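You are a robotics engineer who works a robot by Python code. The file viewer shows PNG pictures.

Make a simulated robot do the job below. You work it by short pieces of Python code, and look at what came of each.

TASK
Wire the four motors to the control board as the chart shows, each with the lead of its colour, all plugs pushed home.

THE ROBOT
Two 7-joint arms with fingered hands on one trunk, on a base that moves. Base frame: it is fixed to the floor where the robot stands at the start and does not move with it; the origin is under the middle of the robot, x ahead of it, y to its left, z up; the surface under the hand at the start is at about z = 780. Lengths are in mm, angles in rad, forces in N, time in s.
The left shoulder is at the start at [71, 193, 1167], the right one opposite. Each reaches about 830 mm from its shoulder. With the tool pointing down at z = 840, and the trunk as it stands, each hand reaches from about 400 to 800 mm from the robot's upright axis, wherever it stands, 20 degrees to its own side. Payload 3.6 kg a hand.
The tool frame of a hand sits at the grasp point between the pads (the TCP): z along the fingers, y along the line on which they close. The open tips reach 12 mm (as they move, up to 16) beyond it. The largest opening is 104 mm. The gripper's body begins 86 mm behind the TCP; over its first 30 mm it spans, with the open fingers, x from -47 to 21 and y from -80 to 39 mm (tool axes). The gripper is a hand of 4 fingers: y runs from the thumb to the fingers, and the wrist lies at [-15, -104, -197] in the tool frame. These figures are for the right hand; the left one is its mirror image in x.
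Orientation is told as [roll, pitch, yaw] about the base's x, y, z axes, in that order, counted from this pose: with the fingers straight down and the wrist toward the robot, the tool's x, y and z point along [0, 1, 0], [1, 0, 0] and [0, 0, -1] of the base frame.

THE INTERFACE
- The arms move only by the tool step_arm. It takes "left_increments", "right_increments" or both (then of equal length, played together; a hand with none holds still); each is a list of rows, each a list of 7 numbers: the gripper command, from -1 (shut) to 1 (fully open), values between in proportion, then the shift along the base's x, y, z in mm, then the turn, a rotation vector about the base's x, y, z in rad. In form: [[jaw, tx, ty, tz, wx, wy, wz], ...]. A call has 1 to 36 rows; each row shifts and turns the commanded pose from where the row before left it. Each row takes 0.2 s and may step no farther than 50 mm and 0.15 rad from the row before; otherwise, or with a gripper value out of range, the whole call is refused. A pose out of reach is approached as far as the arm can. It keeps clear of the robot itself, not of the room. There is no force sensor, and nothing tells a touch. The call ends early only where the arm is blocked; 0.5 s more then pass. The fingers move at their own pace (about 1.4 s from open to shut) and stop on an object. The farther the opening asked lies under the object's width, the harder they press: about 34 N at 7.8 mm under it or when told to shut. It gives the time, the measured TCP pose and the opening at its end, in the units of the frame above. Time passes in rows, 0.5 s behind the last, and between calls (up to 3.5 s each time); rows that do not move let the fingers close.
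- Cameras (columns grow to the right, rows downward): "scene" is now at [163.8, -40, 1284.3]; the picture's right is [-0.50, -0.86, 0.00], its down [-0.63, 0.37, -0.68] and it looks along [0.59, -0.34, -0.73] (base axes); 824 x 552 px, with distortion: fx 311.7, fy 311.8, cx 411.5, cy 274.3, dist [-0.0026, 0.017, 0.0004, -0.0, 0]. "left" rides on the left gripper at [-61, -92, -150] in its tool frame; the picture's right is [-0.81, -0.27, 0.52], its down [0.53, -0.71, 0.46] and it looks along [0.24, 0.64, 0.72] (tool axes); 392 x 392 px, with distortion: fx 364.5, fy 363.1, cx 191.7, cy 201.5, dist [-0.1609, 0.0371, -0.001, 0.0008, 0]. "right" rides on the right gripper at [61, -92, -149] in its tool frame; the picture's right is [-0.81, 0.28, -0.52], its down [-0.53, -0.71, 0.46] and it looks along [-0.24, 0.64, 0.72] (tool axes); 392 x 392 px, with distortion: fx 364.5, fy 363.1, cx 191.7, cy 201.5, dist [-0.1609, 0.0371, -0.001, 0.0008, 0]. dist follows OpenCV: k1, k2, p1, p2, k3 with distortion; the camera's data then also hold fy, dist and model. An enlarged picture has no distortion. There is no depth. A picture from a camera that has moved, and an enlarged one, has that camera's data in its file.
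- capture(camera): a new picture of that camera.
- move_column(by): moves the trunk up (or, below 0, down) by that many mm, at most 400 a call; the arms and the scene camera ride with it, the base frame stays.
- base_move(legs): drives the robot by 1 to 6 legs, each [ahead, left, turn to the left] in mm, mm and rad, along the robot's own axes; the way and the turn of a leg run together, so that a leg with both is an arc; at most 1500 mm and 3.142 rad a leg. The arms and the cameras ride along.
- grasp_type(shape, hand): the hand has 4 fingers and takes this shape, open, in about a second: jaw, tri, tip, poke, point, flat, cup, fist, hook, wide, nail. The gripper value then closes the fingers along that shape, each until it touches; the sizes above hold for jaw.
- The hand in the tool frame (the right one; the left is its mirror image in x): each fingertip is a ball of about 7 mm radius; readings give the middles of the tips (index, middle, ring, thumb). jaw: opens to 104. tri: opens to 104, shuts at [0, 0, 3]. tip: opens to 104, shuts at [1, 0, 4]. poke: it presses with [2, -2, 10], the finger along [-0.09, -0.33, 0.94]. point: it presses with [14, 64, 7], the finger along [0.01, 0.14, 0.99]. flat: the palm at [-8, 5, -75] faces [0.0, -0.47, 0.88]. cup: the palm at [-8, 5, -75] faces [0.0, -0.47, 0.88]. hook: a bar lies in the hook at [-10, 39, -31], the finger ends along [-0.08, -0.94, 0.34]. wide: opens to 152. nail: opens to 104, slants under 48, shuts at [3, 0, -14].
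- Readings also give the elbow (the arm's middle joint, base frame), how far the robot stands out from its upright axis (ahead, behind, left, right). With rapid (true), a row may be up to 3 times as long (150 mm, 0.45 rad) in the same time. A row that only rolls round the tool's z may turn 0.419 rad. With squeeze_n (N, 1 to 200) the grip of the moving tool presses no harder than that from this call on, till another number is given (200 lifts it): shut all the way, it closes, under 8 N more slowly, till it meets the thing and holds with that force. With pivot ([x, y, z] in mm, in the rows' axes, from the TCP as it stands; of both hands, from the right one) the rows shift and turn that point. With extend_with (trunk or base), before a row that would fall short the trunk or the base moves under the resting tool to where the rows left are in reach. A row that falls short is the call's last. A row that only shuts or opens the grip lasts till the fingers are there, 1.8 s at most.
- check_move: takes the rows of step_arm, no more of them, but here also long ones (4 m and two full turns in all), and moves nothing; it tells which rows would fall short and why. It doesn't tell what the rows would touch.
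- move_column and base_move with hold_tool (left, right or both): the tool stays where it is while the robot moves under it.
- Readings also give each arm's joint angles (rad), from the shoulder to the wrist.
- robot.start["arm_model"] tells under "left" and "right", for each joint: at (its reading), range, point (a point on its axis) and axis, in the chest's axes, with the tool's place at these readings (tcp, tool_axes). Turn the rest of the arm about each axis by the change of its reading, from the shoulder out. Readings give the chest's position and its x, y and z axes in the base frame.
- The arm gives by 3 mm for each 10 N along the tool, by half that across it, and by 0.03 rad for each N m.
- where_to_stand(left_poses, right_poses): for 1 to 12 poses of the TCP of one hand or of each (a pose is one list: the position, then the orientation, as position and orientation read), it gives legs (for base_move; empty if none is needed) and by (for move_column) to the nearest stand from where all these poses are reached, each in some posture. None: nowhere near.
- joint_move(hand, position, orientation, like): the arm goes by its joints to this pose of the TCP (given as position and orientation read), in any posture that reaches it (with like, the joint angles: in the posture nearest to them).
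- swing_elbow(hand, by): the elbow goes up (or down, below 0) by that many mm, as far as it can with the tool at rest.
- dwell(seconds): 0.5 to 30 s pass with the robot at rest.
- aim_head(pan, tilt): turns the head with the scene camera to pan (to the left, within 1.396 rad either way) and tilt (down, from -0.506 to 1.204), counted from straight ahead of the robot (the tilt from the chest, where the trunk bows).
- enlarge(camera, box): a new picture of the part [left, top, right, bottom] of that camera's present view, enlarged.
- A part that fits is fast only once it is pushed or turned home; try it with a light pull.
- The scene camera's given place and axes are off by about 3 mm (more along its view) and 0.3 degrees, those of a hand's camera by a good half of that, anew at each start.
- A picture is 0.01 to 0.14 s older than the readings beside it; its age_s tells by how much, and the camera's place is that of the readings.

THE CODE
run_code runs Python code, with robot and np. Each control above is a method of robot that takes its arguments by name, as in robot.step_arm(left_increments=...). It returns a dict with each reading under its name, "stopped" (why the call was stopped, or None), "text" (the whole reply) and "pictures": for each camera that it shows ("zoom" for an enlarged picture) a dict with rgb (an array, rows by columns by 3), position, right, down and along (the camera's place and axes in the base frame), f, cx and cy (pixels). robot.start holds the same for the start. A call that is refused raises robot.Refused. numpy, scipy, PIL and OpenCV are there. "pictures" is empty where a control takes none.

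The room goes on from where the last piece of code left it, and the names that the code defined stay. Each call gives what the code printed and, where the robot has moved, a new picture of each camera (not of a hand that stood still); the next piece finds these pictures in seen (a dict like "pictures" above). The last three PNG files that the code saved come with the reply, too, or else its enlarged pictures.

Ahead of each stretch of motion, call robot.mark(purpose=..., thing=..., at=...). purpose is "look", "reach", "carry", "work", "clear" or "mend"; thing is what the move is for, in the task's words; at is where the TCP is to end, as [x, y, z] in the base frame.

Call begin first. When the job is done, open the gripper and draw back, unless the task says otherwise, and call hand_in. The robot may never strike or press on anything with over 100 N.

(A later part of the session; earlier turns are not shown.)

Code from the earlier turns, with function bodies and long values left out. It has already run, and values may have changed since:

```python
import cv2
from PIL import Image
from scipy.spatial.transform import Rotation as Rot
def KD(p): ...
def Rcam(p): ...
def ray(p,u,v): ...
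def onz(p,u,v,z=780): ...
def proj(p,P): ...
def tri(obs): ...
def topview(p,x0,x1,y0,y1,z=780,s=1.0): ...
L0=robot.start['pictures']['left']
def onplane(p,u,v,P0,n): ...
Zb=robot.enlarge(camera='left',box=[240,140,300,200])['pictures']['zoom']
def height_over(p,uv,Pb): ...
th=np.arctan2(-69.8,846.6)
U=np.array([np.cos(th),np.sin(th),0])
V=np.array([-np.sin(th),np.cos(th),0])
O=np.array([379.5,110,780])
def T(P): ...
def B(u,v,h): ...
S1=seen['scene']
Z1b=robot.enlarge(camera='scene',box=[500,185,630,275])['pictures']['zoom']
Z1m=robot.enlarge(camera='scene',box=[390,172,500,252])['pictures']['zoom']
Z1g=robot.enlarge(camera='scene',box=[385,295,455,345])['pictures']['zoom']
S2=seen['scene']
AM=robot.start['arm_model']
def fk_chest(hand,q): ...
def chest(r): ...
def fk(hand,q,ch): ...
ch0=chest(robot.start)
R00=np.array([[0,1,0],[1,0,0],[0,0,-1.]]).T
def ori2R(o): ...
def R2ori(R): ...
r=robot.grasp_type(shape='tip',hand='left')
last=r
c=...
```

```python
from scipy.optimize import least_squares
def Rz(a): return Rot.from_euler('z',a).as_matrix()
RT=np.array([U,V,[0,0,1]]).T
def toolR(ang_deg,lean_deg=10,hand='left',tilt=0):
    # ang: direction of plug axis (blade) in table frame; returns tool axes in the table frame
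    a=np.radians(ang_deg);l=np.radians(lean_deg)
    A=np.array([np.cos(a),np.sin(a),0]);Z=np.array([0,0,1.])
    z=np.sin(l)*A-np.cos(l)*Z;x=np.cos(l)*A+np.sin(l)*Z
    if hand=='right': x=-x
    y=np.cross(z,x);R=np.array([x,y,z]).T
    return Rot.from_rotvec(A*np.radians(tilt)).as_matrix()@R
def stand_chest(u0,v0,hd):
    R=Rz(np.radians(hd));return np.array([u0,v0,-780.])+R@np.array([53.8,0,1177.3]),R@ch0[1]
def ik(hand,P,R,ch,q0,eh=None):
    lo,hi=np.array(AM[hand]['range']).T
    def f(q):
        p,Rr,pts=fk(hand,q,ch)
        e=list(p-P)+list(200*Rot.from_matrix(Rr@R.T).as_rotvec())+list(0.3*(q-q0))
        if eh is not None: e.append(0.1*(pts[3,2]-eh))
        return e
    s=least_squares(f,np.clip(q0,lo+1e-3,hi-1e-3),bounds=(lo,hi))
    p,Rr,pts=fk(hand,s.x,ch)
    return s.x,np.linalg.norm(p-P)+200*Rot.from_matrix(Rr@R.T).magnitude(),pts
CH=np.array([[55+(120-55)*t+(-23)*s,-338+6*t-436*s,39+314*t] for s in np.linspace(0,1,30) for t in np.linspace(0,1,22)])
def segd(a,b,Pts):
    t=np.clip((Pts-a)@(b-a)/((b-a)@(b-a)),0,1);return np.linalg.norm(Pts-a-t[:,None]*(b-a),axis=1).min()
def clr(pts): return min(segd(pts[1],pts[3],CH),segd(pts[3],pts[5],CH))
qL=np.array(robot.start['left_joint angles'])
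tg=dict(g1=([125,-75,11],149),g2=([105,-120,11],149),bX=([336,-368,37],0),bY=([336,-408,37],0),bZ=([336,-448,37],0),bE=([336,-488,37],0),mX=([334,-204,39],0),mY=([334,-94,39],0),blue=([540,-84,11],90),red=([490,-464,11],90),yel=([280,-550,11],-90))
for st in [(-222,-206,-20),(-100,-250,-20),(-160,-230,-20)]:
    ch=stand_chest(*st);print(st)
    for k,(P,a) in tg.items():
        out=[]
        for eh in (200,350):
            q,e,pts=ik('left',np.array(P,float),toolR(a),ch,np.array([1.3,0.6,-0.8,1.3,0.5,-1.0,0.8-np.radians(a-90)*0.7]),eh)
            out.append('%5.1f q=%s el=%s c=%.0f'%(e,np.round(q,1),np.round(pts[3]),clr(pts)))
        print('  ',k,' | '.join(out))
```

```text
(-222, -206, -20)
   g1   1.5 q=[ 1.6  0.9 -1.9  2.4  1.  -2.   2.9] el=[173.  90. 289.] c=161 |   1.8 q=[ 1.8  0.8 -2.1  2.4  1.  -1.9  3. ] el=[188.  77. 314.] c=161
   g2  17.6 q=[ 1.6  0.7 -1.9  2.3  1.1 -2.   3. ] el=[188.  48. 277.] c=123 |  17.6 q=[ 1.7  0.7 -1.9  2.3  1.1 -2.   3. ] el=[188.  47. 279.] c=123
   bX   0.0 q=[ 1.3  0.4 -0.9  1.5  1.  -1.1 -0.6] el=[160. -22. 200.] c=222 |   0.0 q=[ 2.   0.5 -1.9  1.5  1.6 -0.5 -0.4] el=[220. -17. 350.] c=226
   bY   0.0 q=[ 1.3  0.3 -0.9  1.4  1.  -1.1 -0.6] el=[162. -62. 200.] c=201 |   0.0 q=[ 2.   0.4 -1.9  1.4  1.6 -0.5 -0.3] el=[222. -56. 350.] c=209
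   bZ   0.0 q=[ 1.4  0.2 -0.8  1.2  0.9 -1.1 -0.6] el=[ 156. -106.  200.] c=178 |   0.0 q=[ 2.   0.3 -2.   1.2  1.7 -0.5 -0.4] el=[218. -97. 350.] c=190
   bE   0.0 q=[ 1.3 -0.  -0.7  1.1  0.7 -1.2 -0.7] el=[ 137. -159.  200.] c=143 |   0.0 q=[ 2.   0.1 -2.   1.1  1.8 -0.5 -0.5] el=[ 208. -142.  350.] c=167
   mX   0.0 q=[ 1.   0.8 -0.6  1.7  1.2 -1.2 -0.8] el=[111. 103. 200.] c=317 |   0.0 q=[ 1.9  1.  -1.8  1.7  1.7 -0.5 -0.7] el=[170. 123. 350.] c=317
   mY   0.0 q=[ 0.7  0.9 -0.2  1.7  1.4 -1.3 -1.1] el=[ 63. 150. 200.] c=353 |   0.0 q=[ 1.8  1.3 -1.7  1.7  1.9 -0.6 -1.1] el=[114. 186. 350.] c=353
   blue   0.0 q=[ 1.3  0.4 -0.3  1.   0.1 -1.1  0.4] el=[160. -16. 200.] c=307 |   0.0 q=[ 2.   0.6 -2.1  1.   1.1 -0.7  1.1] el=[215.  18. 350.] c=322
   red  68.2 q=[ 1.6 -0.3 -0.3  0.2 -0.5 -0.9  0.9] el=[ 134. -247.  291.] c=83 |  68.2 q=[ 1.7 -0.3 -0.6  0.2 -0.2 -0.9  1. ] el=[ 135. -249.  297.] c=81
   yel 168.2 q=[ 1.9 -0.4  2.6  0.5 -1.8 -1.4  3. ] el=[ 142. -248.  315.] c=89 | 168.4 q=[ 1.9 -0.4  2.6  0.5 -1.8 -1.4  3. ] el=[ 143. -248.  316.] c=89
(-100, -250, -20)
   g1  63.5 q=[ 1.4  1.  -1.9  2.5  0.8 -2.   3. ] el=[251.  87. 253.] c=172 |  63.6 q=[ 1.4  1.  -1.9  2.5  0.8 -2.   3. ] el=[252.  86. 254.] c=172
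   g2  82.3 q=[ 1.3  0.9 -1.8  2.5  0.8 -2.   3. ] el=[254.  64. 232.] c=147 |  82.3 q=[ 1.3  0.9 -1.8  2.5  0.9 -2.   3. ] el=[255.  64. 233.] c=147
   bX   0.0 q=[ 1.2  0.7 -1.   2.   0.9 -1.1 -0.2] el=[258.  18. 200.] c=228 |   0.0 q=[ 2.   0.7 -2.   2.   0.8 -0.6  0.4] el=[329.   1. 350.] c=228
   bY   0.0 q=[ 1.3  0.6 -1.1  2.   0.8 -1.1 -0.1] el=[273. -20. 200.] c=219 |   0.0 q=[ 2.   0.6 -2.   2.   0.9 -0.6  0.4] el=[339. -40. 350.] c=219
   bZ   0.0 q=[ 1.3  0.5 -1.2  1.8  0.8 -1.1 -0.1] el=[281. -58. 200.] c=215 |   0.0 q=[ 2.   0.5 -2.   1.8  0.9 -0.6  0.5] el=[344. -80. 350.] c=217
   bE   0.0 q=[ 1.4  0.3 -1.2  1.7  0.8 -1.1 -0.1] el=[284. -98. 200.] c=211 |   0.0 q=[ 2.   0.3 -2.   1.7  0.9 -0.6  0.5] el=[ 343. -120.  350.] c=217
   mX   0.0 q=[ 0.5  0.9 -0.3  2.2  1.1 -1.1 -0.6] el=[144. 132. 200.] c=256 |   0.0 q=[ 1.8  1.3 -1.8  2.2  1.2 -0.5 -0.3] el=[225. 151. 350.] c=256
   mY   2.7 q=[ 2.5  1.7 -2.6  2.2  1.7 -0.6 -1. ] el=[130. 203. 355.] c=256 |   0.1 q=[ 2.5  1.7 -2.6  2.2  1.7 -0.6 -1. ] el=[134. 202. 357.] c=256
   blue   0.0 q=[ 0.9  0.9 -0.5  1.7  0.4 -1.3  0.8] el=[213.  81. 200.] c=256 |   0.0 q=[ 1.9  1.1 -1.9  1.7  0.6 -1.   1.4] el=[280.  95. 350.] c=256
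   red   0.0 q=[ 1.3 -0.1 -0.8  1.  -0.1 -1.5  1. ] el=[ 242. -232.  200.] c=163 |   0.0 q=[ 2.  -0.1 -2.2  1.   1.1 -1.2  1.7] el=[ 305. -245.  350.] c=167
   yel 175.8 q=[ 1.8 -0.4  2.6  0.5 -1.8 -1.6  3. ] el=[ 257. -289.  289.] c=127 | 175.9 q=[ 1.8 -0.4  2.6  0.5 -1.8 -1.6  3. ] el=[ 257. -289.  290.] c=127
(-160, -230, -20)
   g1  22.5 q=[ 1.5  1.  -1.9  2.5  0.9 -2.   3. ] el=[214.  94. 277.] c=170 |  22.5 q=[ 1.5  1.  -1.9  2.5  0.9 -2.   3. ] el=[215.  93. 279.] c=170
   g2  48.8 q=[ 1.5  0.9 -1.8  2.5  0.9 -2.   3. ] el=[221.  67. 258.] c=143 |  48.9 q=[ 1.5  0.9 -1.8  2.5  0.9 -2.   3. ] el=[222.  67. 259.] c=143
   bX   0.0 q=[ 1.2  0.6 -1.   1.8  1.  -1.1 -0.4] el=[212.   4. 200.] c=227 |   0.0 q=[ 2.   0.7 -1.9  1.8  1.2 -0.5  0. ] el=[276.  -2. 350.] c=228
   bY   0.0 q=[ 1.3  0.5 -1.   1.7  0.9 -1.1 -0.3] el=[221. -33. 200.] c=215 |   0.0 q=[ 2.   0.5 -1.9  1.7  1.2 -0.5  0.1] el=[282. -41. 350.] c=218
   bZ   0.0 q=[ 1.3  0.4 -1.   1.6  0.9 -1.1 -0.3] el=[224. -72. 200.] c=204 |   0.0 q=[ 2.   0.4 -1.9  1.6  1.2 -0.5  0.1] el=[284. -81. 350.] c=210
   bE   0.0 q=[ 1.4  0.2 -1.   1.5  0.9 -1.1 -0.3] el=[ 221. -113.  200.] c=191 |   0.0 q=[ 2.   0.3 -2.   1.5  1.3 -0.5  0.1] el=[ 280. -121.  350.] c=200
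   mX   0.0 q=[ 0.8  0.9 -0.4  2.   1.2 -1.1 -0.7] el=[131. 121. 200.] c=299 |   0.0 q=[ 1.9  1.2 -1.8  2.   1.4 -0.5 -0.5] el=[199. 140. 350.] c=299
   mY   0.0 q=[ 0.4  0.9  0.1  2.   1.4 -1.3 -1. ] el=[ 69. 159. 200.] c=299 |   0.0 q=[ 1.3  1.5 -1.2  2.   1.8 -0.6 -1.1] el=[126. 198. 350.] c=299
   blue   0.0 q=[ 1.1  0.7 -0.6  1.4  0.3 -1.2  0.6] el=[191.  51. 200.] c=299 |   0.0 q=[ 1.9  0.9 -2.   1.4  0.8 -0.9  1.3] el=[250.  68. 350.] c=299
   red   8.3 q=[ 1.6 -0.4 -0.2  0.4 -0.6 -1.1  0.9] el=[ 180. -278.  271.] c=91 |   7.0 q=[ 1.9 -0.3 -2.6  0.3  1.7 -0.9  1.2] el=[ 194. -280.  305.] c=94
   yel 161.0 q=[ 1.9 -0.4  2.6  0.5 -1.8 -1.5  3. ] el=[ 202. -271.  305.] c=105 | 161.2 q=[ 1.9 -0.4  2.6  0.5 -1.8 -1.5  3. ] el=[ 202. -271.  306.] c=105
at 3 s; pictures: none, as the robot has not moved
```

```python
def margin(hand,q):
    lo,hi=np.array(AM[hand]['range']).T;return np.minimum(q-lo,hi-q)
def ikm(hand,P,R,ch,q0,w=20):
    lo,hi=np.array(AM[hand]['range']).T
    def f(q):
        p,Rr,pts=fk(hand,q,ch)
        return list(p-P)+list(200*Rot.from_matrix(Rr@R.T).as_rotvec())+list(0.2*(q-q0))+list(w*0.2*np.maximum(0,0.45-margin(hand,q)))
    s=least_squares(f,np.clip(q0,lo+1e-3,hi-1e-3),bounds=(lo,hi))
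    p,Rr,pts=fk(hand,s.x,ch)
    return s.x,np.linalg.norm(p-P)+200*Rot.from_matrix(Rr@R.T).magnitude(),pts
for st in [(-369,-141,4.7),(-300,-200,5),(-280,-250,0),(-260,-250,10),(-280,-200,-10),(-300,-250,-10),(-250,-250,-5)]:
    ch=stand_chest(*st);print(st)
    for k in ['g1','g2','bX','mX']:
        P,a=tg[k]
        q,e,pts=ikm('left',np.array(P,float),toolR(a),ch,np.array([1.3,0.6,-0.8,1.3,0.5,-1.0,0.8+np.radians(a-90)]))
        print('  ',k,'%5.1f q=%s el=%s c=%.0f m=%.2f'%(e,np.round(q,1),np.round(pts[3]),clr(pts),margin('left',q).min()))
ch=stand_chest(-100,-250,-20);P,a=tg['yel']
q,e,pts=ikm('left',np.array(P,float),toolR(a),ch,np.array([1.3,0.6,-0.8,1.3,0.5,-1.0,-2]));print(e,q,pts[3],clr(pts))
```

```text
(-369, -141, 4.7)
   g1   0.0 q=[ 2.  -0.  -2.1  1.4  1.3 -1.6  2.4] el=[ -2.  56. 358.] c=160 m=0.40
   g2   0.0 q=[ 2.  -0.1 -2.1  1.4  1.3 -1.6  2.4] el=[ -4.  21. 352.] c=117 m=0.29
   bX 128.0 q=[ 1.8 -0.4 -1.6  0.3  1.9 -0.6 -1.3] el=[-40. -70. 303.] c=156 m=0.00
   mX  62.7 q=[ 1.8 -0.2 -1.1  0.2  1.7 -0.9 -1.5] el=[-20. -20. 309.] c=272 m=0.16
(-300, -200, 5)
   g1   0.0 q=[ 2.1  0.2 -2.2  1.8  1.2 -1.6  2.6] el=[ 60.  64. 369.] c=160 m=0.37
   g2   0.0 q=[ 2.1  0.1 -2.2  1.8  1.3 -1.6  2.7] el=[ 66.  21. 369.] c=117 m=0.31
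   bX  37.1 q=[ 1.8 -0.4 -1.6  0.2  2.  -0.8 -1.3] el=[  30. -127.  307.] c=152 m=0.00
   mX   0.0 q=[ 1.7  0.  -1.1  0.6  1.6 -1.1 -1.3] el=[ 48.   4. 278.] c=295 m=0.42
(-280, -250, 0)
   g1   0.0 q=[ 2.   0.5 -2.2  2.   1.1 -1.7  2.6] el=[ 77.  70. 363.] c=160 m=0.32
   g2   0.0 q=[ 2.   0.3 -2.2  2.   1.2 -1.7  2.8] el=[ 92.  25. 360.] c=117 m=0.24
   bX   0.0 q=[ 1.7 -0.  -1.4  0.7  1.7 -0.9 -1.1] el=[ 86. -98. 288.] c=181 m=0.36
   mX   0.0 q=[ 1.4  0.2 -0.6  1.1  1.2 -1.3 -1.2] el=[ 44.  -1. 211.] c=295 m=0.64
(-260, -250, 10)
   g1   0.0 q=[ 2.   0.3 -2.2  2.   1.1 -1.7  2.6] el=[ 68.  67. 366.] c=160 m=0.35
   g2   0.0 q=[ 2.   0.1 -2.2  2.   1.2 -1.7  2.7] el=[ 81.  24. 364.] c=117 m=0.27
   bX   0.4 q=[ 1.7 -0.4 -1.5  0.4  1.9 -0.9 -1.3] el=[  65. -138.  302.] c=157 m=0.04
   mX   0.0 q=[ 1.4  0.  -0.8  0.9  1.2 -1.3 -1.3] el=[ 41.  -7. 224.] c=292 m=0.45
(-280, -200, -10)
   g1   0.1 q=[ 2.   0.6 -2.2  2.1  1.1 -1.7  2.8] el=[121.  72. 356.] c=160 m=0.21
   g2   0.1 q=[ 2.   0.4 -2.2  2.1  1.3 -1.7  2.9] el=[133.  20. 357.] c=117 m=0.09
   bX   0.0 q=[ 1.5  0.  -0.9  0.9  1.1 -1.1 -1. ] el=[ 94. -79. 239.] c=193 m=0.45
   mX   0.0 q=[ 1.3  0.4 -0.6  1.3  1.2 -1.3 -1.1] el=[ 66.  44. 200.] c=311 m=0.72
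(-300, -250, -10)
   g1   0.0 q=[ 2.   0.7 -2.2  2.1  1.  -1.7  2.7] el=[ 80.  72. 359.] c=160 m=0.30
   g2   0.1 q=[ 2.   0.6 -2.2  2.1  1.1 -1.7  2.8] el=[ 99.  27. 356.] c=117 m=0.22
   bX   0.0 q=[ 1.4  0.1 -0.6  0.9  1.  -1.2 -1.1] el=[  70. -113.  227.] c=175 m=0.48
   mX   0.0 q=[ 1.3  0.4 -0.6  1.2  1.2 -1.3 -1.2] el=[ 47.   8. 208.] c=299 m=0.68
(-250, -250, -5)
   g1   0.1 q=[ 2.   0.6 -2.2  2.2  1.  -1.8  2.8] el=[115.  76. 350.] c=160 m=0.24
   g2   0.1 q=[ 2.   0.5 -2.2  2.2  1.1 -1.8  2.9] el=[135.  26. 346.] c=117 m=0.09
   bX   0.0 q=[ 1.4  0.1 -0.8  1.1  1.  -1.2 -0.9] el=[ 90. -86. 203.] c=192 m=0.47
   mX   0.0 q=[ 1.2  0.5 -0.7  1.4  1.2 -1.3 -1.1] el=[ 63.  36. 194.] c=310 m=0.70
0.07049984754398438 [ 1.7 -0.2 -1.5  0.6  1.9 -1.5 -2.1] [ 261.3 -278.4  278.8] 135.6220950312409
at 3 s; pictures: none, as the robot has not moved
```

```python
def pose(r,hand): return np.array(r[hand+'_position'],float),ori2R(r[hand+'_orientation'])
def seg_rows(P0,R0_,P1,R1,g0,g1,n=None,step=40,astep=0.13,rv=None):
    dP=np.array(P1,float)-P0
    w=Rot.from_matrix(R1@R0_.T).as_rotvec() if rv is None else np.array(rv,float)
    if n is None: n=max(1,int(np.ceil(max(np.linalg.norm(dP)/step,np.linalg.norm(w)/astep))))
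    return [[float(g0+(g1-g0)*(i+1)/n)]+list(map(float,dP/n))+list(map(float,w/n)) for i in range(n)]
def G(mm): return float(np.clip(-1+2*mm/102.,-1,1))
def toB(Pt,Rt=None):
    P=O+RT@np.array(Pt,float); return P if Rt is None else (P,RT@Rt)
stA=(-290,-215,-12)
def leg_to(st,r):
    x,y,h=r['robot x, y, heading'];Pn=toB([st[0],st[1],0]);hn=np.radians(st[2])+th
    dd=Rz(-h)@(Pn-np.array([x,y,780]));return [float(dd[0]),float(dd[1]),float(hn-h)]
print(leg_to(stA,last))
PR,RR=pose(last,'right');PL,RL=pose(last,'left')
for tp,yw in [([190,-490,1060],-0.7),([180,-500,1020],-0.8),([170,-520,1040],-0.9)]:
    rows=seg_rows(PR,RR,tp,Rz(yw)@RR,1,1)
    print(tp,robot.check_move(right_increments=rows)['text'])
gA=np.array([onz(Z1g,*uv,800) for uv in [(218,240),(273,267),(347,188),(293,158)]]);gB=np.array([onz(Z1g,*uv,800) for uv in [(411,365),(467,395),(540,308),(484,274)]])
for g in (gA,gB):
    c=T(g);ax=(c[0]+c[1]-c[2]-c[3])/2;print(c.mean(0),np.degrees(np.arctan2(ax[1],ax[0])),np.linalg.norm(ax),np.linalg.norm(c[0]-c[1]))
```

```text
[73.23291493678705, -81.51733389624638, -0.29270089095192875]
[190, -490, 1060] every row is in reach
right fingertips at the last pose, as now bent (base frame): [[238.0, -522.0, 1057.0], [228.0, -536.0, 1056.0], [217.0, -549.0, 1060.0], [145.0, -451.0, 1058.0]]
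[180, -500, 1020] right hand would fall short: row 3 (row 3: joint 4 at its end (1 is at the shoulder); short by 22.0 mm and 0.07 rad; another posture of the arm reaches the last pose; with extend_with the robot looks for a place from which the rows are in reach)
right fingertips at the last pose, as now bent (base frame): [[225.0, -537.0, 1017.0], [214.0, -549.0, 1016.0], [202.0, -561.0, 1020.0], [139.0, -457.0, 1018.0]]
[170, -520, 1040] every row is in reach
right fingertips at the last pose, as now bent (base frame): [[211.0, -561.0, 1038.0], [198.0, -572.0, 1037.0], [185.0, -583.0, 1041.0], [133.0, -473.0, 1039.0]]
[126.5 -93.8  20. ] 147.2464388481084 20.420059776421876 10.67537414944721
[ 105.3 -127.4   20. ] 148.40616395246 21.036003107421454 10.554576425902603
at 3 s; pictures: scene
```

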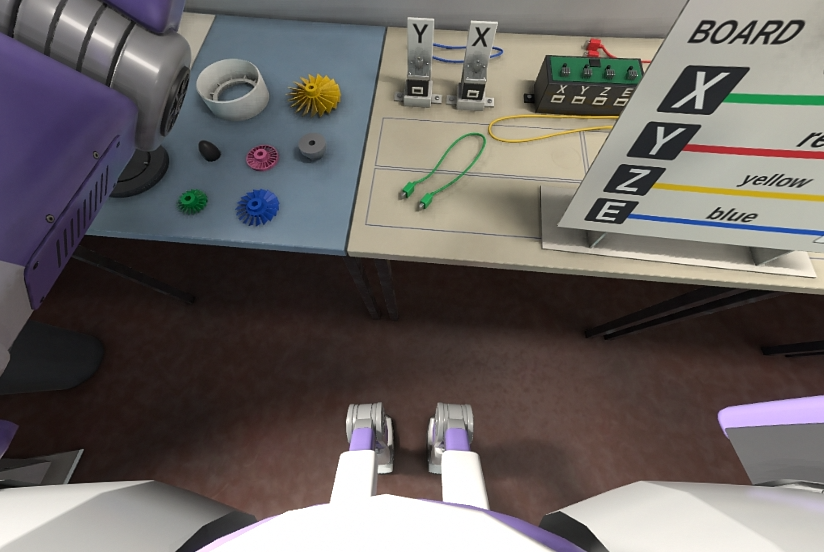

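```python
def emu(st,Pt,Rt,r):
    # pose (table frame) as seen from stand st, put into the present stand's base coordinates
    x,y,h=r['robot x, y, heading']
    Pr=Rz(-np.radians(st[2]))@(np.array(Pt,float)-np.array([st[0],st[1],-780]));Rr=Rz(-np.radians(st[2]))@Rt
    return Rz(h)@Pr+np.array([x,y,0]),Rz(h)@Rr
P1,R1=emu(stA,[128,-90,110],toolR(147.3),last);print(P1,R2ori(R1))
rowsL=seg_rows(PL,RL,P1,R1,1,G(44));print(len(rowsL))
print(robot.check_move(left_increments=rowsL)['text'])
P2,R2=emu(stA,[145,-64,11],toolR(147.3),last)
P3,R3=emu(stA,[85,-158,11],toolR(148),last)
print(robot.check_move(left_increments=rowsL+seg_rows(P1,R1,P2,R2,0,0)+seg_rows(P2,R2,P3,R3,0,0))['text'])
P4,R4=emu(stA,[336,-368,37],toolR(0),last)
Pm,Rm=emu(stA,[240,-200,80],toolR(74),last)
print(robot.check_move(left_increments=rowsL+seg_rows(P1,R1,P2,R2,0,0)+seg_rows(P2,R2,Pm,Rm,0,0,n=1)+seg_rows(Pm,Rm,P4,R4,0,0,n=1))['text'])
```

```text
[382.2 210.6 890. ] [0.2 0.  1.2]
10
every row is in reach
left fingertips at the last pose, as now bent (base frame): [[402.0, 263.0, 886.0], [381.0, 208.0, 933.0], [366.0, 209.0, 944.0], [362.0, 156.0, 888.0]]
every row is in reach
left fingertips at the last pose, as now bent (base frame): [[374.0, 188.0, 787.0], [353.0, 132.0, 834.0], [338.0, 133.0, 845.0], [335.0, 80.0, 789.0]]
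every row is in reach
left fingertips at the last pose, as now bent (base frame): [[657.0, -72.0, 813.0], [645.0, -13.0, 860.0], [658.0, -6.0, 871.0], [633.0, 40.0, 815.0]]
at 3 s; pictures: scene
```

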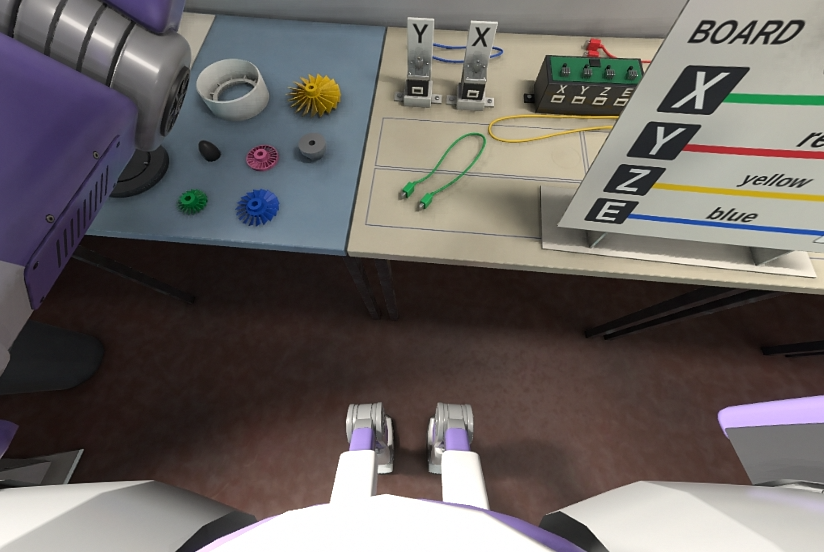

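```python
robot.mark(purpose='reach',thing='green lead plug',at=[float(x) for x in toB([128,-90,110])])
rowsR=seg_rows(PR,RR,[185,-500,1060],Rz(-0.75)@RR,1,1,n=len(rowsL))
r=robot.step_arm(left_increments=rowsL,right_increments=rowsR);print(r['text'])
if r['stopped'] is None:
    r=robot.base_move(legs=[leg_to(stA,r)]);print(r['text'])
    r=robot.aim_head(pan=0.05,tilt=0.95)
last=r
```

```text
time_s: 6.0
left_position: [383.2, 211.2, 889.0]
left_orientation: [0.173, 0.0, 1.214]
left_grip_width: 45.4
left_shape: tip
left_fingertips: [[-0.2, 29.0, 4.3], [9.3, -3.6, -47.2], [24.4, -6.6, -55.1], [-0.3, -31.2, 3.1]]
left_joint angles: [2.155, 0.716, -1.983, 2.229, 1.293, -1.906, 2.679]
left_elbow: [324.2, 377.5, 1182.5]
right_position: [184.6, -500.6, 1060.0]
right_orientation: [-0.001, -0.001, -0.75]
right_grip_width: 103.7
right_shape: jaw
right_fingertips: [[6.0, 57.7, 3.0], [-11.1, 59.0, 3.9], [-28.5, 59.1, -0.6], [0.0, -58.7, 2.3]]
right_joint angles: [-0.45, 0.744, 1.805, 2.436, 1.316, -1.843, 0.571]
right_elbow: [-105.9, -424.3, 1049.9]
left joints allow a turn about the tool's z of: [5.411, -0.349]
right joints allow a turn about the tool's z of: [0.349, -2.269]
trunk travel left (down, up): [-400.0, 136.0]
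robot x, y, heading: [-0.5, 1.0, 0.001]
stands out: [449.0, 260.0, 449.0, 573.0]
chest position: [52.8, -0.8, 1178.1]
chest axes: [[0.882, 0.0, -0.4712], [0.0, 1.0, 0.0], [0.4712, 0.0, 0.882]]
head pan, tilt: [0.0, 1.199]
time_s: 7.7
left_position: [488.3, -0.3, 890.5]
left_orientation: [0.175, 0.0, 0.918]
left_grip_width: 44.2
left_shape: tip
left_fingertips: [[-0.2, 29.0, 4.3], [9.3, -3.6, -47.2], [24.4, -6.6, -55.1], [0.5, -30.0, 3.6]]
left_joint angles: [2.19, 0.71, -1.998, 2.232, 1.314, -1.895, 2.679]
left_elbow: [478.6, 174.9, 1185.6]
right_position: [93.9, -622.8, 1059.9]
right_orientation: [-0.003, -0.003, -1.04]
right_grip_width: 103.8
right_shape: jaw
right_fingertips: [[6.0, 57.7, 3.0], [-11.1, 59.0, 3.9], [-28.5, 59.1, -0.6], [0.0, -58.7, 2.3]]
right_joint angles: [-0.471, 0.749, 1.829, 2.431, 1.335, -1.834, 0.576]
right_elbow: [-164.6, -467.2, 1051.3]
trunk travel left (down, up): [-398.0, 138.0]
robot x, y, heading: [62.0, -88.1, -0.291]
stands out: [450.0, 260.0, 447.0, 573.0]
chest position: [110.9, -107.9, 1172.9]
chest axes: [[0.8419, -0.2541, -0.4761], [0.2891, 0.9573, 0.0002], [0.4557, -0.1378, 0.8794]]
head pan, tilt: [0.0, 1.199]
at 9 s; pictures: scene, right, left
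```

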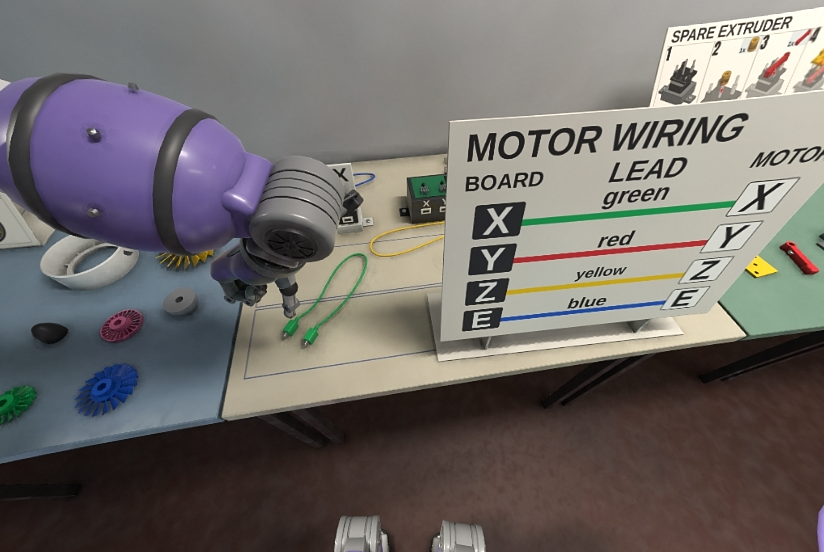

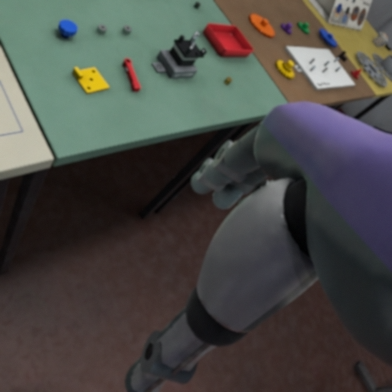

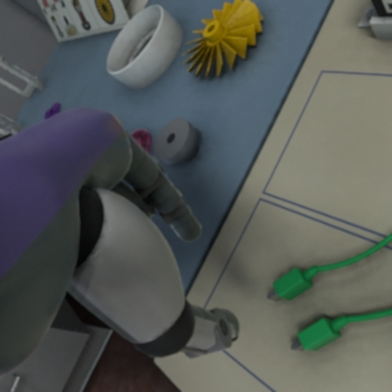

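```python
def zoom(cam,P,half,aspect=None):
    p=robot.capture(camera=cam)['pictures'][cam];u,v=proj(p,P)[0]
    H,W=p['rgb'].shape[:2];hw=half*(1.5 if cam=='scene' else 1)
    u=np.clip(u,hw,W-hw);v=np.clip(v,half,H-half)
    return robot.enlarge(camera=cam,box=[float(u-hw),float(v-half),float(u+hw),float(v+half)])['pictures']['zoom']
def box_edges(c,R,s):
    vs=np.array([[i,j,k] for i in(-1,1) for j in(-1,1) for k in(-1,1)])*np.array(s)/2
    W=vs@R.T+c
    return [(W[a],W[b]) for a in range(8) for b in range(a+1,8) if np.sum(vs[a]!=vs[b])==1]
PS=[21.5,20,11.2]
def plug_edges(c,R): return box_edges(c,R,PS)+box_edges(c+R[:,0]*(PS[0]/2+5),R,[10,13,4.6])
def plugR(ang,roll,pitch=0): return Rot.from_euler('ZYX',np.radians([ang,pitch,roll])).as_matrix()
def draw(p,edges=[],pts=[],balls=[],sc=None,col=(255,0,255)):
    im=np.ascontiguousarray(p['rgb']).copy()
    if sc is None: sc=2 if im.shape[1]<500 else 1
    im=cv2.resize(im,None,fx=sc,fy=sc,interpolation=cv2.INTER_CUBIC)
    f=lambda P:tuple(int(x) for x in np.round(((proj(p,P)[0]+.5)*sc-.5)*16))
    for a,b in edges: cv2.line(im,f(a),f(b),col,1,cv2.LINE_AA,4)
    for P in pts: cv2.circle(im,f(P),40,(255,0,0),1,cv2.LINE_AA,4)
    for P,rad in balls:
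        dz=(np.array(P)-p['position'])@p['along'];cv2.circle(im,f(P),int(16*rad*p['f']*sc/dz),(0,255,255),1,cv2.LINE_AA,4)
    return im
def save(im,n): Image.fromarray(im).save(n+'.png')
def tips(r,hand):
    P,R=pose(r,hand);return np.array(r[hand+'_fingertips'])@R.T+P
cg=[toB([126.5,-93.8,10]),toB([105.3,-127.4,10])];Rg=[RT@plugR(147.2,90),RT@plugR(148.4,90)]
E=plug_edges(cg[0],Rg[0])+plug_edges(cg[1],Rg[1])
tp=tips(last,'left')
Za=zoom('scene',(cg[0]+tp[3])/2,36);Zl=zoom('left',(cg[0]+cg[1])/2,55);Zt=zoom('left',(tp[0]+tp[3])/2,75)
bl=[(tp[0],7),(tp[3],7)]
save(draw(Za,E,balls=bl),'a');save(draw(Zl,E),'b');save(draw(Zt,balls=bl),'c')
```

```text
at 9 s; pictures: a.png, b.png, c.png
```

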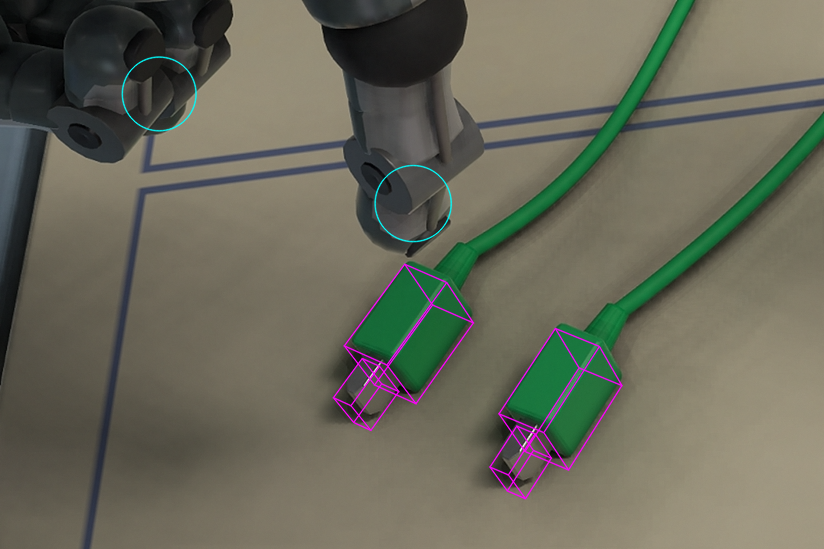

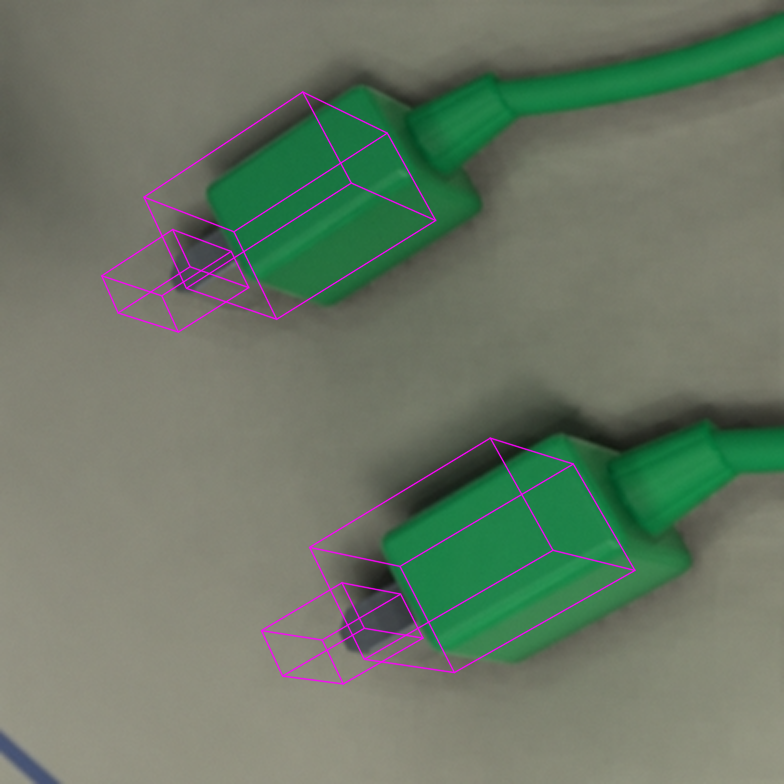

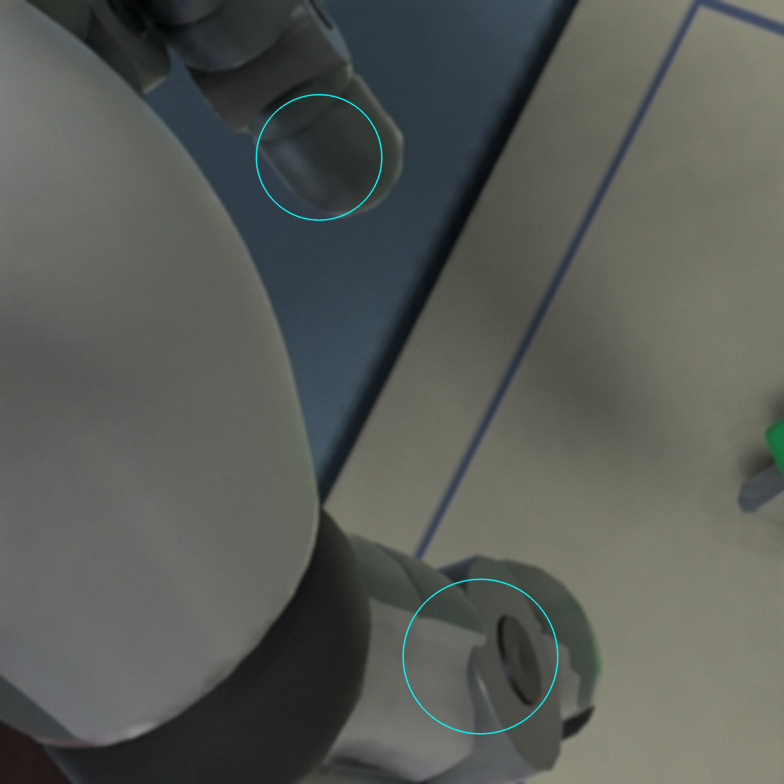

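```python
S3=robot.capture(camera='scene')['pictures']['scene'];L1=robot.capture(camera='left')['pictures']['left']
for n,p,uvs in [('S2',S2,[(383,118),(376,167),(375,169),(367,224),(578,128),(583,178)]),('L1',L1,[(323,71),(264,193),(260,198)]),('L0',L0,[(279,291),(308,381),(311,388)]),('S3',S3,[(262,254),(254,306),(254,309),(245,378)])]:
    print(n,np.array([T(onz(p,*uv)) for uv in uvs])[:,:2].tolist())
from scipy.ndimage import map_coordinates
def line_pts(p,a,b,n=25,wmm=2.6):
    # centres of a thin blue line near the table-frame segment a-b; returns pixel points
    im=p['rgb'].astype(float);H,W=im.shape[:2];out=[]
    a=np.array(a,float);b=np.array(b,float);dd=(b-a)/np.linalg.norm(b-a);nn=np.array([-dd[1],dd[0]])
    ss=np.linspace(-wmm,wmm,41)
    for t in np.linspace(0.05,0.95,n):
        c=a+(b-a)*t
        P=np.array([toB([*(c+nn*s),0]) for s in ss]);uv=proj(p,P)
        if ((P-p['position'])@p['along']).min()<50 or uv.min()<2 or uv[:,0].max()>W-3 or uv[:,1].max()>H-3: continue
        rgb=np.array([map_coordinates(im[...,k],[uv[:,1],uv[:,0]],order=1) for k in range(3)])
        e0=rgb[:,:3].mean(1);e1=rgb[:,-3:].mean(1)
        if abs(e0[0]-e1[0])>12 or min(e0[0]-e0[2],e1[0]-e1[2])<4 or e0[2]<80 or abs(e0[0]-e0[1])>18: continue
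        bg=np.linspace(e0[0],e1[0],41);dk=bg-rgb[0];i=dk.argmax()
        if dk[i]<12 or rgb[2,i]<rgb[0,i]-12 or rgb[1,i]>rgb[2,i]+12: continue
        w=np.maximum(dk-0.3*dk[i],0);out.append((w@uv)/w.sum())
    return np.array(out)
def tv(p,u0,u1,v0,v1,h=0,s=2.):
    us=np.arange(u1,u0,-1/s);vs=np.arange(v1,v0,-1/s);Vv,Uu=np.meshgrid(vs,us)
    P=O+np.stack([Uu.ravel(),Vv.ravel(),np.full(Uu.size,h)],1)@RT.T
    K,d=KD(p);c=(P-np.array(p['position']))@Rcam(p)
    x=c[:,0]/c[:,2];y=c[:,1]/c[:,2];r2=x*x+y*y;k=1+d[0]*r2+d[1]*r2*r2
    u=K[0,0]*(x*k+2*d[2]*x*y+d[3]*(r2+2*x*x))+K[0,2]; v=K[1,1]*(y*k+d[2]*(r2+2*y*y)+2*d[3]*x*y)+K[1,2]
    u[(c[:,2]<=0)|(r2>4)]=-10
    im=cv2.remap(np.ascontiguousarray(p['rgb']),u.reshape(Uu.shape).astype(np.float32),v.reshape(Uu.shape).astype(np.float32),cv2.INTER_CUBIC)
    st=50 if s<4 else 10
    for g in range(int(np.ceil(u0/st))*st,int(u1),st):
        r_=int((u1-g)*s); cv2.line(im,(0,r_),(12,r_),(255,0,0),1); cv2.putText(im,str(g),(14,r_+4),0,0.4,(255,0,0),1)
    for g in range(int(np.ceil(v0/st))*st,int(v1),st):
        c_=int((v1-g)*s); cv2.line(im,(c_,0),(c_,12),(255,0,0),1); cv2.putText(im,str(g),(c_-12,24),0,0.4,(255,0,0),1)
    return im
save(tv(S2,0,400,-550,50),'a')
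```

```text
S2 [[305.67187985846954, -26.26342823013256], [180.87104785757856, -27.368746896339754], [176.03450640143893, -26.05953134287116], [55.98959283588768, -27.01904133489659], [310.45423997260815, -420.67798421008166], [187.20800849262426, -416.85725205070304]]
L1 [[311.5632889698576, -32.76397004231857], [187.47660183399586, -31.619753468916432], [182.20029468978493, -30.091858831166313]]
L0 [[309.97318010139537, -34.3439881689884], [186.9979282935364, -28.76618919493446], [178.10955862198668, -29.299586663423607]]
S3 [[311.7826625828134, -22.483086614381392], [188.65477849861898, -22.33765078047215], [182.25218511298965, -23.15096612458701], [57.09685735267514, -25.597139182973976]]
at 9 s; pictures: a.png
```

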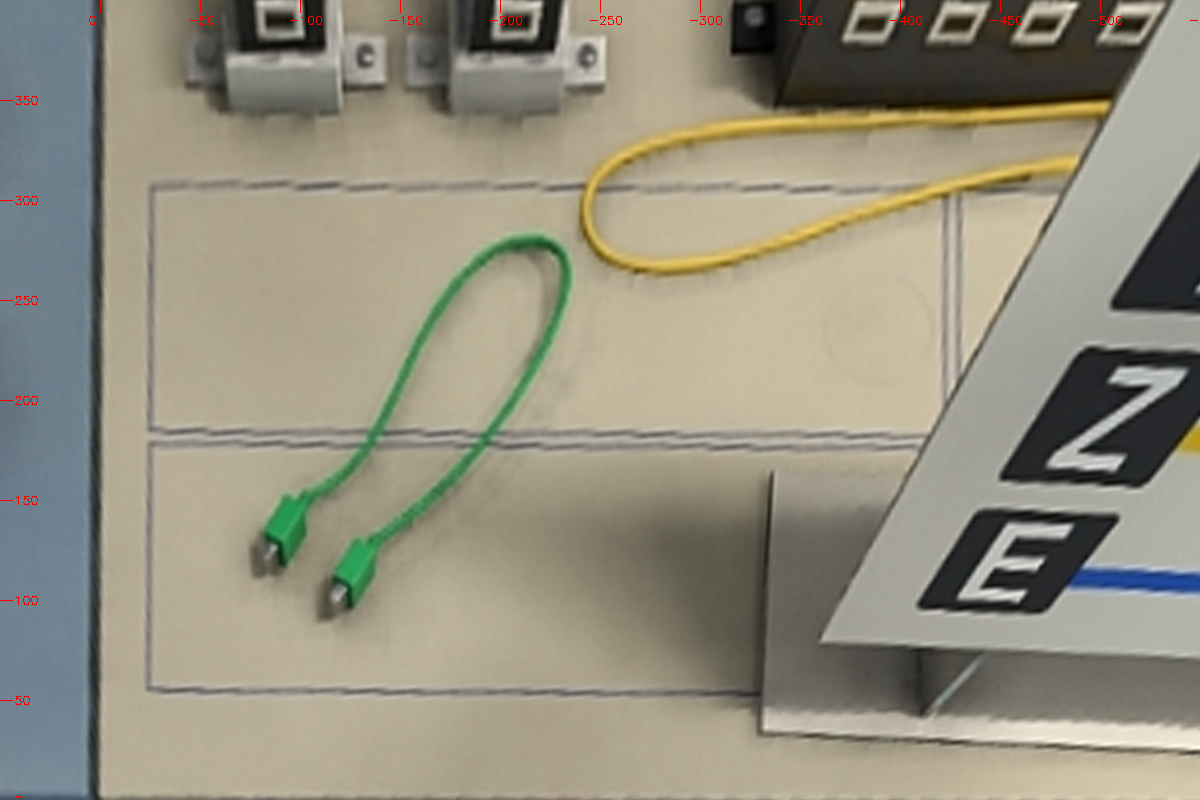

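```python
from scipy.spatial import ConvexHull
CAMFIX={'left':np.array([-2.2,0.7,0.,0,0,0]),'right':np.zeros(6),'scene':np.zeros(6)}
def fixed(p,cam,c=None):
    c=CAMFIX[cam] if c is None else c
    q=dict(p);Rc=Rcam(p);q['position']=np.array(p['position'])+Rc@c[:3]
    Rn=Rc@Rot.from_rotvec(c[3:]).as_matrix();q['right'],q['down'],q['along']=Rn.T;return q
def colness(im,col):
    im=im.astype(float);R_,G_,B_=im[...,0],im[...,1],im[...,2];s=R_+G_+B_+20
    return {'green':(G_-R_)/s,'red':(R_-G_-0.05*s)/s*0.7,'blue':(B_-R_)/s,'yellow':(G_-B_-0.04*s)/s}[col]
RR_=1.2
def sil(p,c,R,S,ids=None,n=7):
    vs=np.array([[i,j,k] for i in(-1,1) for j in(-1,1) for k in(-1,1)])*(np.array(S)/2-RR_)
    W=vs@R.T+c;uv=proj(p,W)
    if ids is None: h=ConvexHull(uv).vertices;ids=list(zip(h,np.roll(h,-1)))
    cen=uv.mean(0);P=[];N=[];sc=p['f']/((c-p['position'])@p['along'])
    for a,b in ids:
        dd=uv[b]-uv[a];nn=np.array([dd[1],-dd[0]])/(np.linalg.norm(dd)+1e-9)
        if nn@(uv[a]-cen)<0: nn=-nn
        for t in np.linspace(0.1,0.9,n): P.append(uv[a]+dd*t+nn*RR_*sc);N.append(nn)
    return np.array(P),np.array(N),ids,sc
def find_edges(p,col,P,N,sc,win):
    cm=colness(p['rgb'],col);H,W=cm.shape;ss=np.arange(-win*sc-3,win*sc+3,0.5);out=[]
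    for x,nn in zip(P,N):
        uv=x+ss[:,None]*nn
        if uv.min()<0 or uv[:,0].max()>W-1 or uv[:,1].max()>H-1: out.append([np.nan]*2);continue
        v=map_coordinates(cm,[uv[:,1],uv[:,0]],order=1);hi=np.percentile(v,90);lo=np.percentile(v,10)
        if hi<0.15 or lo>0.13 or hi-lo<0.1: out.append([np.nan]*2);continue
        m=(hi+lo)/2;ii=np.where((v[:-1]>=m)&(v[1:]<m))[0]
        if len(ii)==0: out.append([np.nan]*2);continue
        i=ii[np.argmin(abs(ss[ii]))];out.append(x+nn*(ss[i]+0.5*(v[i]-m)/(v[i]-v[i+1])))
    return np.array(out)
def fit_plug(pics,col,c,R,S=None,sig=[50,50,50,1,1,1],wins=(4,2.5,1.2,0.8),fitS=False,masks=None):
    S=np.array(PS if S is None else S,float);c0=np.array(c,float);R0_=R;x=np.zeros(9);sg=np.array(list(sig)+[2 if fitS else 1e-4]*3,float)
    un=lambda x:(c0+x[:3],Rot.from_rotvec(x[3:6]).as_matrix()@R0_,S+x[6:])
    for win in wins:
        D=[]
        for j,p in enumerate(pics):
            P,N,ids,sc=sil(p,*un(x));Ed=find_edges(p,col,P,N,sc,win)
            if masks is not None and masks[j] is not None:
                Ed[masks[j](P)]=np.nan
            D.append((p,ids,Ed,sc))
        def f(x):
            e=[]
            for p,ids,Ed,sc in D:
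                P,N,_,_=sil(p,*un(x),ids);ok=~np.isnan(Ed[:,0]);z=((P-Ed)*N).sum(1)[ok]/sc/0.15
                k=max(1.,win*1.5);e+=list(k*np.sign(z)*np.sqrt(np.log1p((z/k)**2)))
            return np.array(e+list(x/sg))
        s=least_squares(f,x,x_scale=[1,1,1,.05,.05,.05,1,1,1],diff_step=None);x=s.x
    e=f(x)[:-9];cov=np.linalg.inv(s.jac.T@s.jac)
    return (*un(x),dict(n=len(e),rms=float(np.sqrt(np.mean(e**2))*0.15),sd=np.sqrt(np.diag(cov))[:6],edges=[d_[2] for d_ in D]))
def descr(c,R):
    e=Rot.from_matrix(RT.T@R).as_euler('ZYX',degrees=True);return 'T=%s yaw %.1f pitch %.1f roll %.1f'%(np.round(T(c),2),*e)
Zlf=fixed(Zl,'left')
Zaf=fixed(Za,'scene',np.array([2.8,-1.5,0,0,0,0]))
for i in (0,1):
    c,R,S,inf=fit_plug([Zlf],'green',cg[i]+np.array([1,-2.5,0]),Rg[i],sig=[50,50,0.01,.001,.001,1],fitS=True);print('hand',descr(c,R),S,inf['n'],inf['rms'])
    c,R,S,inf=fit_plug([Zaf],'green',cg[i]+np.array([1,-2.5,0]),Rg[i],sig=[50,50,0.01,.001,.001,1],fitS=True);print('scene',descr(c,R),S,inf['n'],inf['rms'])
    c,R,S,inf=fit_plug([Zlf,Zaf],'green',c,Rg[i],sig=[50,50,50,.001,.001,1],fitS=True);print('both',descr(c,R),S,inf['n'],inf['rms'])
    cg[i]=c;Rg[i]=R
E=plug_edges(cg[0],Rg[0])+plug_edges(cg[1],Rg[1])
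save(draw(Zaf,E,balls=bl),'a');save(draw(Zlf,E),'b')
```

```text
hand T=[128.6 -97.2  10. ] yaw 148.1 pitch 0.0 roll 90.0 [21.4 19.2 11.6] 36 0.054215628122890214
scene T=[130.3 -97.5  10. ] yaw 148.0 pitch 0.0 roll 90.0 [19.9 18.8 11.6] 28 0.09171992755893109
both T=[128.6 -98.   12.1] yaw 148.8 pitch 0.0 roll 90.0 [21.  18.6 11.6] 68 0.14428169350141307
hand T=[ 107.4 -130.9   10. ] yaw 148.4 pitch -0.0 roll 90.0 [21.2 20.  11.8] 37 0.08461875557550694
scene T=[ 109.5 -131.3   10. ] yaw 147.9 pitch 0.0 roll 90.0 [19.7 18.8 11.6] 28 0.09012723160439011
both T=[ 107.6 -131.8   12.9] yaw 148.4 pitch 0.0 roll 90.0 [20.7 18.5 11.8] 68 0.12814388148018732
at 9 s; pictures: a.png, b.png
```

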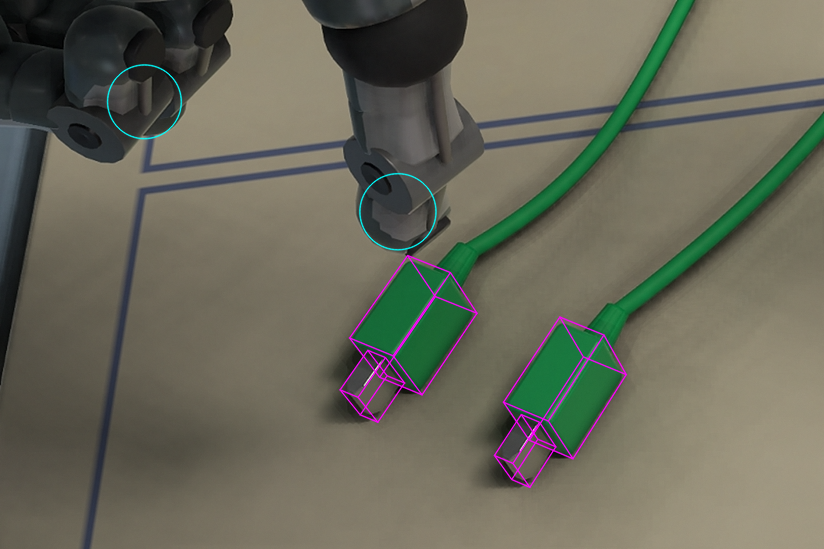

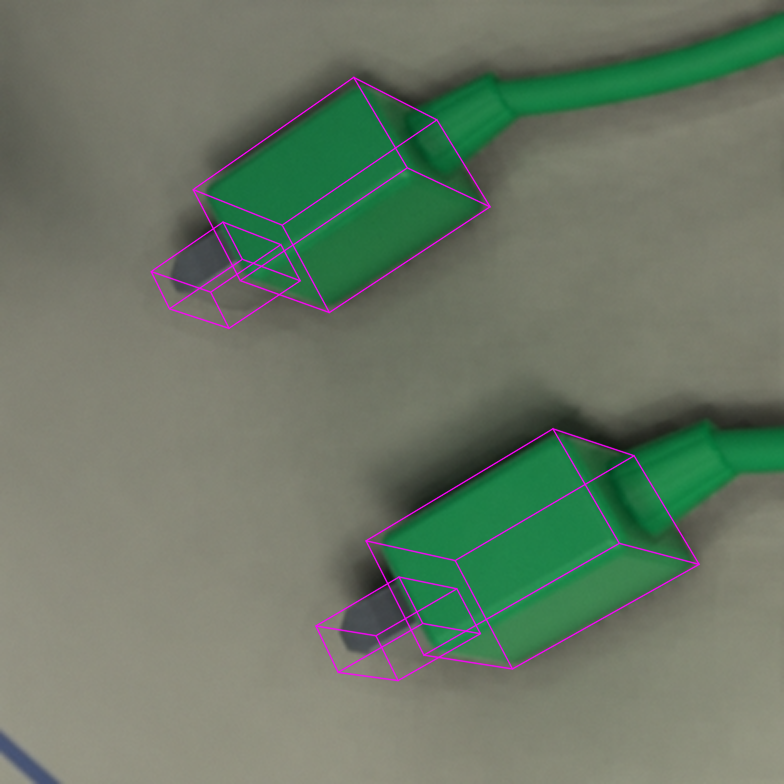

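```python
PS=[21.0,19.2,11.7]
def plug_edges(c,R): return box_edges(c,R,PS)+box_edges(c+R[:,0]*(PS[0]/2+4.3),R,[8.6,13,4.6])
GRIP={'left':G(44),'right':1.0}
def plan(hand,wps,start=None):
    P,R=pose(last,hand) if start is None else start;g=GRIP[hand];rows=[]
    for w in wps:
        P1=toB(w['p']) if 'p' in w else P+RT@np.array(w.get('d',[0,0,0]),float)
        R1=RT@w['R'] if 'R' in w else R;g1=w.get('g',g)
        rows+=seg_rows(P,R,P1,R1,g,g1,n=w.get('n'),step=w.get('step',40),astep=w.get('astep',0.13));P,R,g=P1,R1,g1
    return rows
def status(hand,r=None):
    r=last if r is None else r;P,R=pose(r,hand);Rt=RT.T@R;x=Rt[:,0]*(1 if hand=='left' else -1);y=Rt[:,1]*(1 if hand=='left' else -1)
    print('t=%.1f'%r['time_s'],hand,'TCP',np.round(T(P),2).tolist(),'ang %.1f lean %.1f tilt %.1f'%(np.degrees(np.arctan2(x[1],x[0])),np.degrees(np.arcsin(x[2])),np.degrees(np.arcsin(y[2]))),'w',r[hand+'_grip_width'],'el',T(r[hand+'_elbow']),'q',r[hand+'_joint angles'],'stop',r['stopped'])
def go(hand,wps,check=True,**kw):
    global last
    rows=plan(hand,wps)
    if check:
        c=robot.check_move(**{hand+'_increments':rows})
        if 'every row is in reach' not in c['text']: print('NOT MOVED:',c['text']);return None
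    r=robot.step_arm(**{hand+'_increments':rows},**kw);last=r;GRIP[hand]=rows[-1][0];status(hand)
    if r['stopped']: print(r['text'])
    return r
def dirv(a): return np.array([np.cos(np.radians(a)),np.sin(np.radians(a)),0])
def mark(purpose,thing,Pt): robot.mark(purpose=purpose,thing=thing,at=[float(x) for x in toB(Pt)])
H=np.array([0,0,1.])
ang=148.3;g1=np.array([128.6,-97.6,0]);yv=dirv(ang-90)
tgt=g1+10*yv-1*dirv(ang)+48*H
mark('reach','green lead plug',tgt-28*H)
go('left',[dict(p=tgt,R=toolR(ang,15),n=3)])
Zl2=zoom('left',(cg[0]+cg[1])/2,65);Zl2f=fixed(Zl2,'left')
for i in (0,1):
    c,R,S,inf=fit_plug([Zl2f],'green',cg[i],Rg[i],sig=[50,50,50,.001,.001,1]);print('single',descr(c,R),S,inf['n'],inf['rms'],inf['sd'])
    c,R,S,inf=fit_plug([Zlf,Zl2f],'green',c,Rg[i],sig=[50,50,50,.001,.001,1],fitS=True);print('two',descr(c,R),S,inf['n'],inf['rms'],inf['sd'])
    cg[i]=c;Rg[i]=R
tp=tips(last,'left');bl=[(tp[0],7),(tp[3],7)]
save(draw(Zl2f,plug_edges(cg[0],Rg[0])+plug_edges(cg[1],Rg[1]),balls=bl),'b')
```

```text
t=9.9 left TCP [135.68, -90.36, 46.2] ang 147.9 lean 15.1 tilt 0.2 w 43.7 el [103.7  52.5 382.5] q [2.135, 0.642, -2.142, 2.046, 1.264, -1.761, 2.594] stop None
single T=[129.4 -96.5  10.6] yaw 148.7 pitch 0.0 roll 90.0 [21.  19.2 11.7] 36 0.0728146812433238 [0.1 0.3 0.4 0.  0.  0. ]
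two T=[129.2 -95.8   9.7] yaw 148.3 pitch 0.0 roll 90.0 [21.4 19.  11.6] 65 0.17236602554020694 [0.  0.2 0.3 0.  0.  0. ]
single T=[ 108.7 -130.9   12.1] yaw 147.8 pitch 0.0 roll 90.0 [21.  19.2 11.7] 38 0.07969716361340345 [0.2 0.3 0.5 0.  0.  0. ]
two T=[ 107.4 -129.2    8.4] yaw 149.6 pitch -0.0 roll 90.0 [20.3 21.2 11.7] 70 0.19372379308704346 [0.1 0.2 0.3 0.  0.  0. ]
at 10 s; pictures: scene, left, b.png
```

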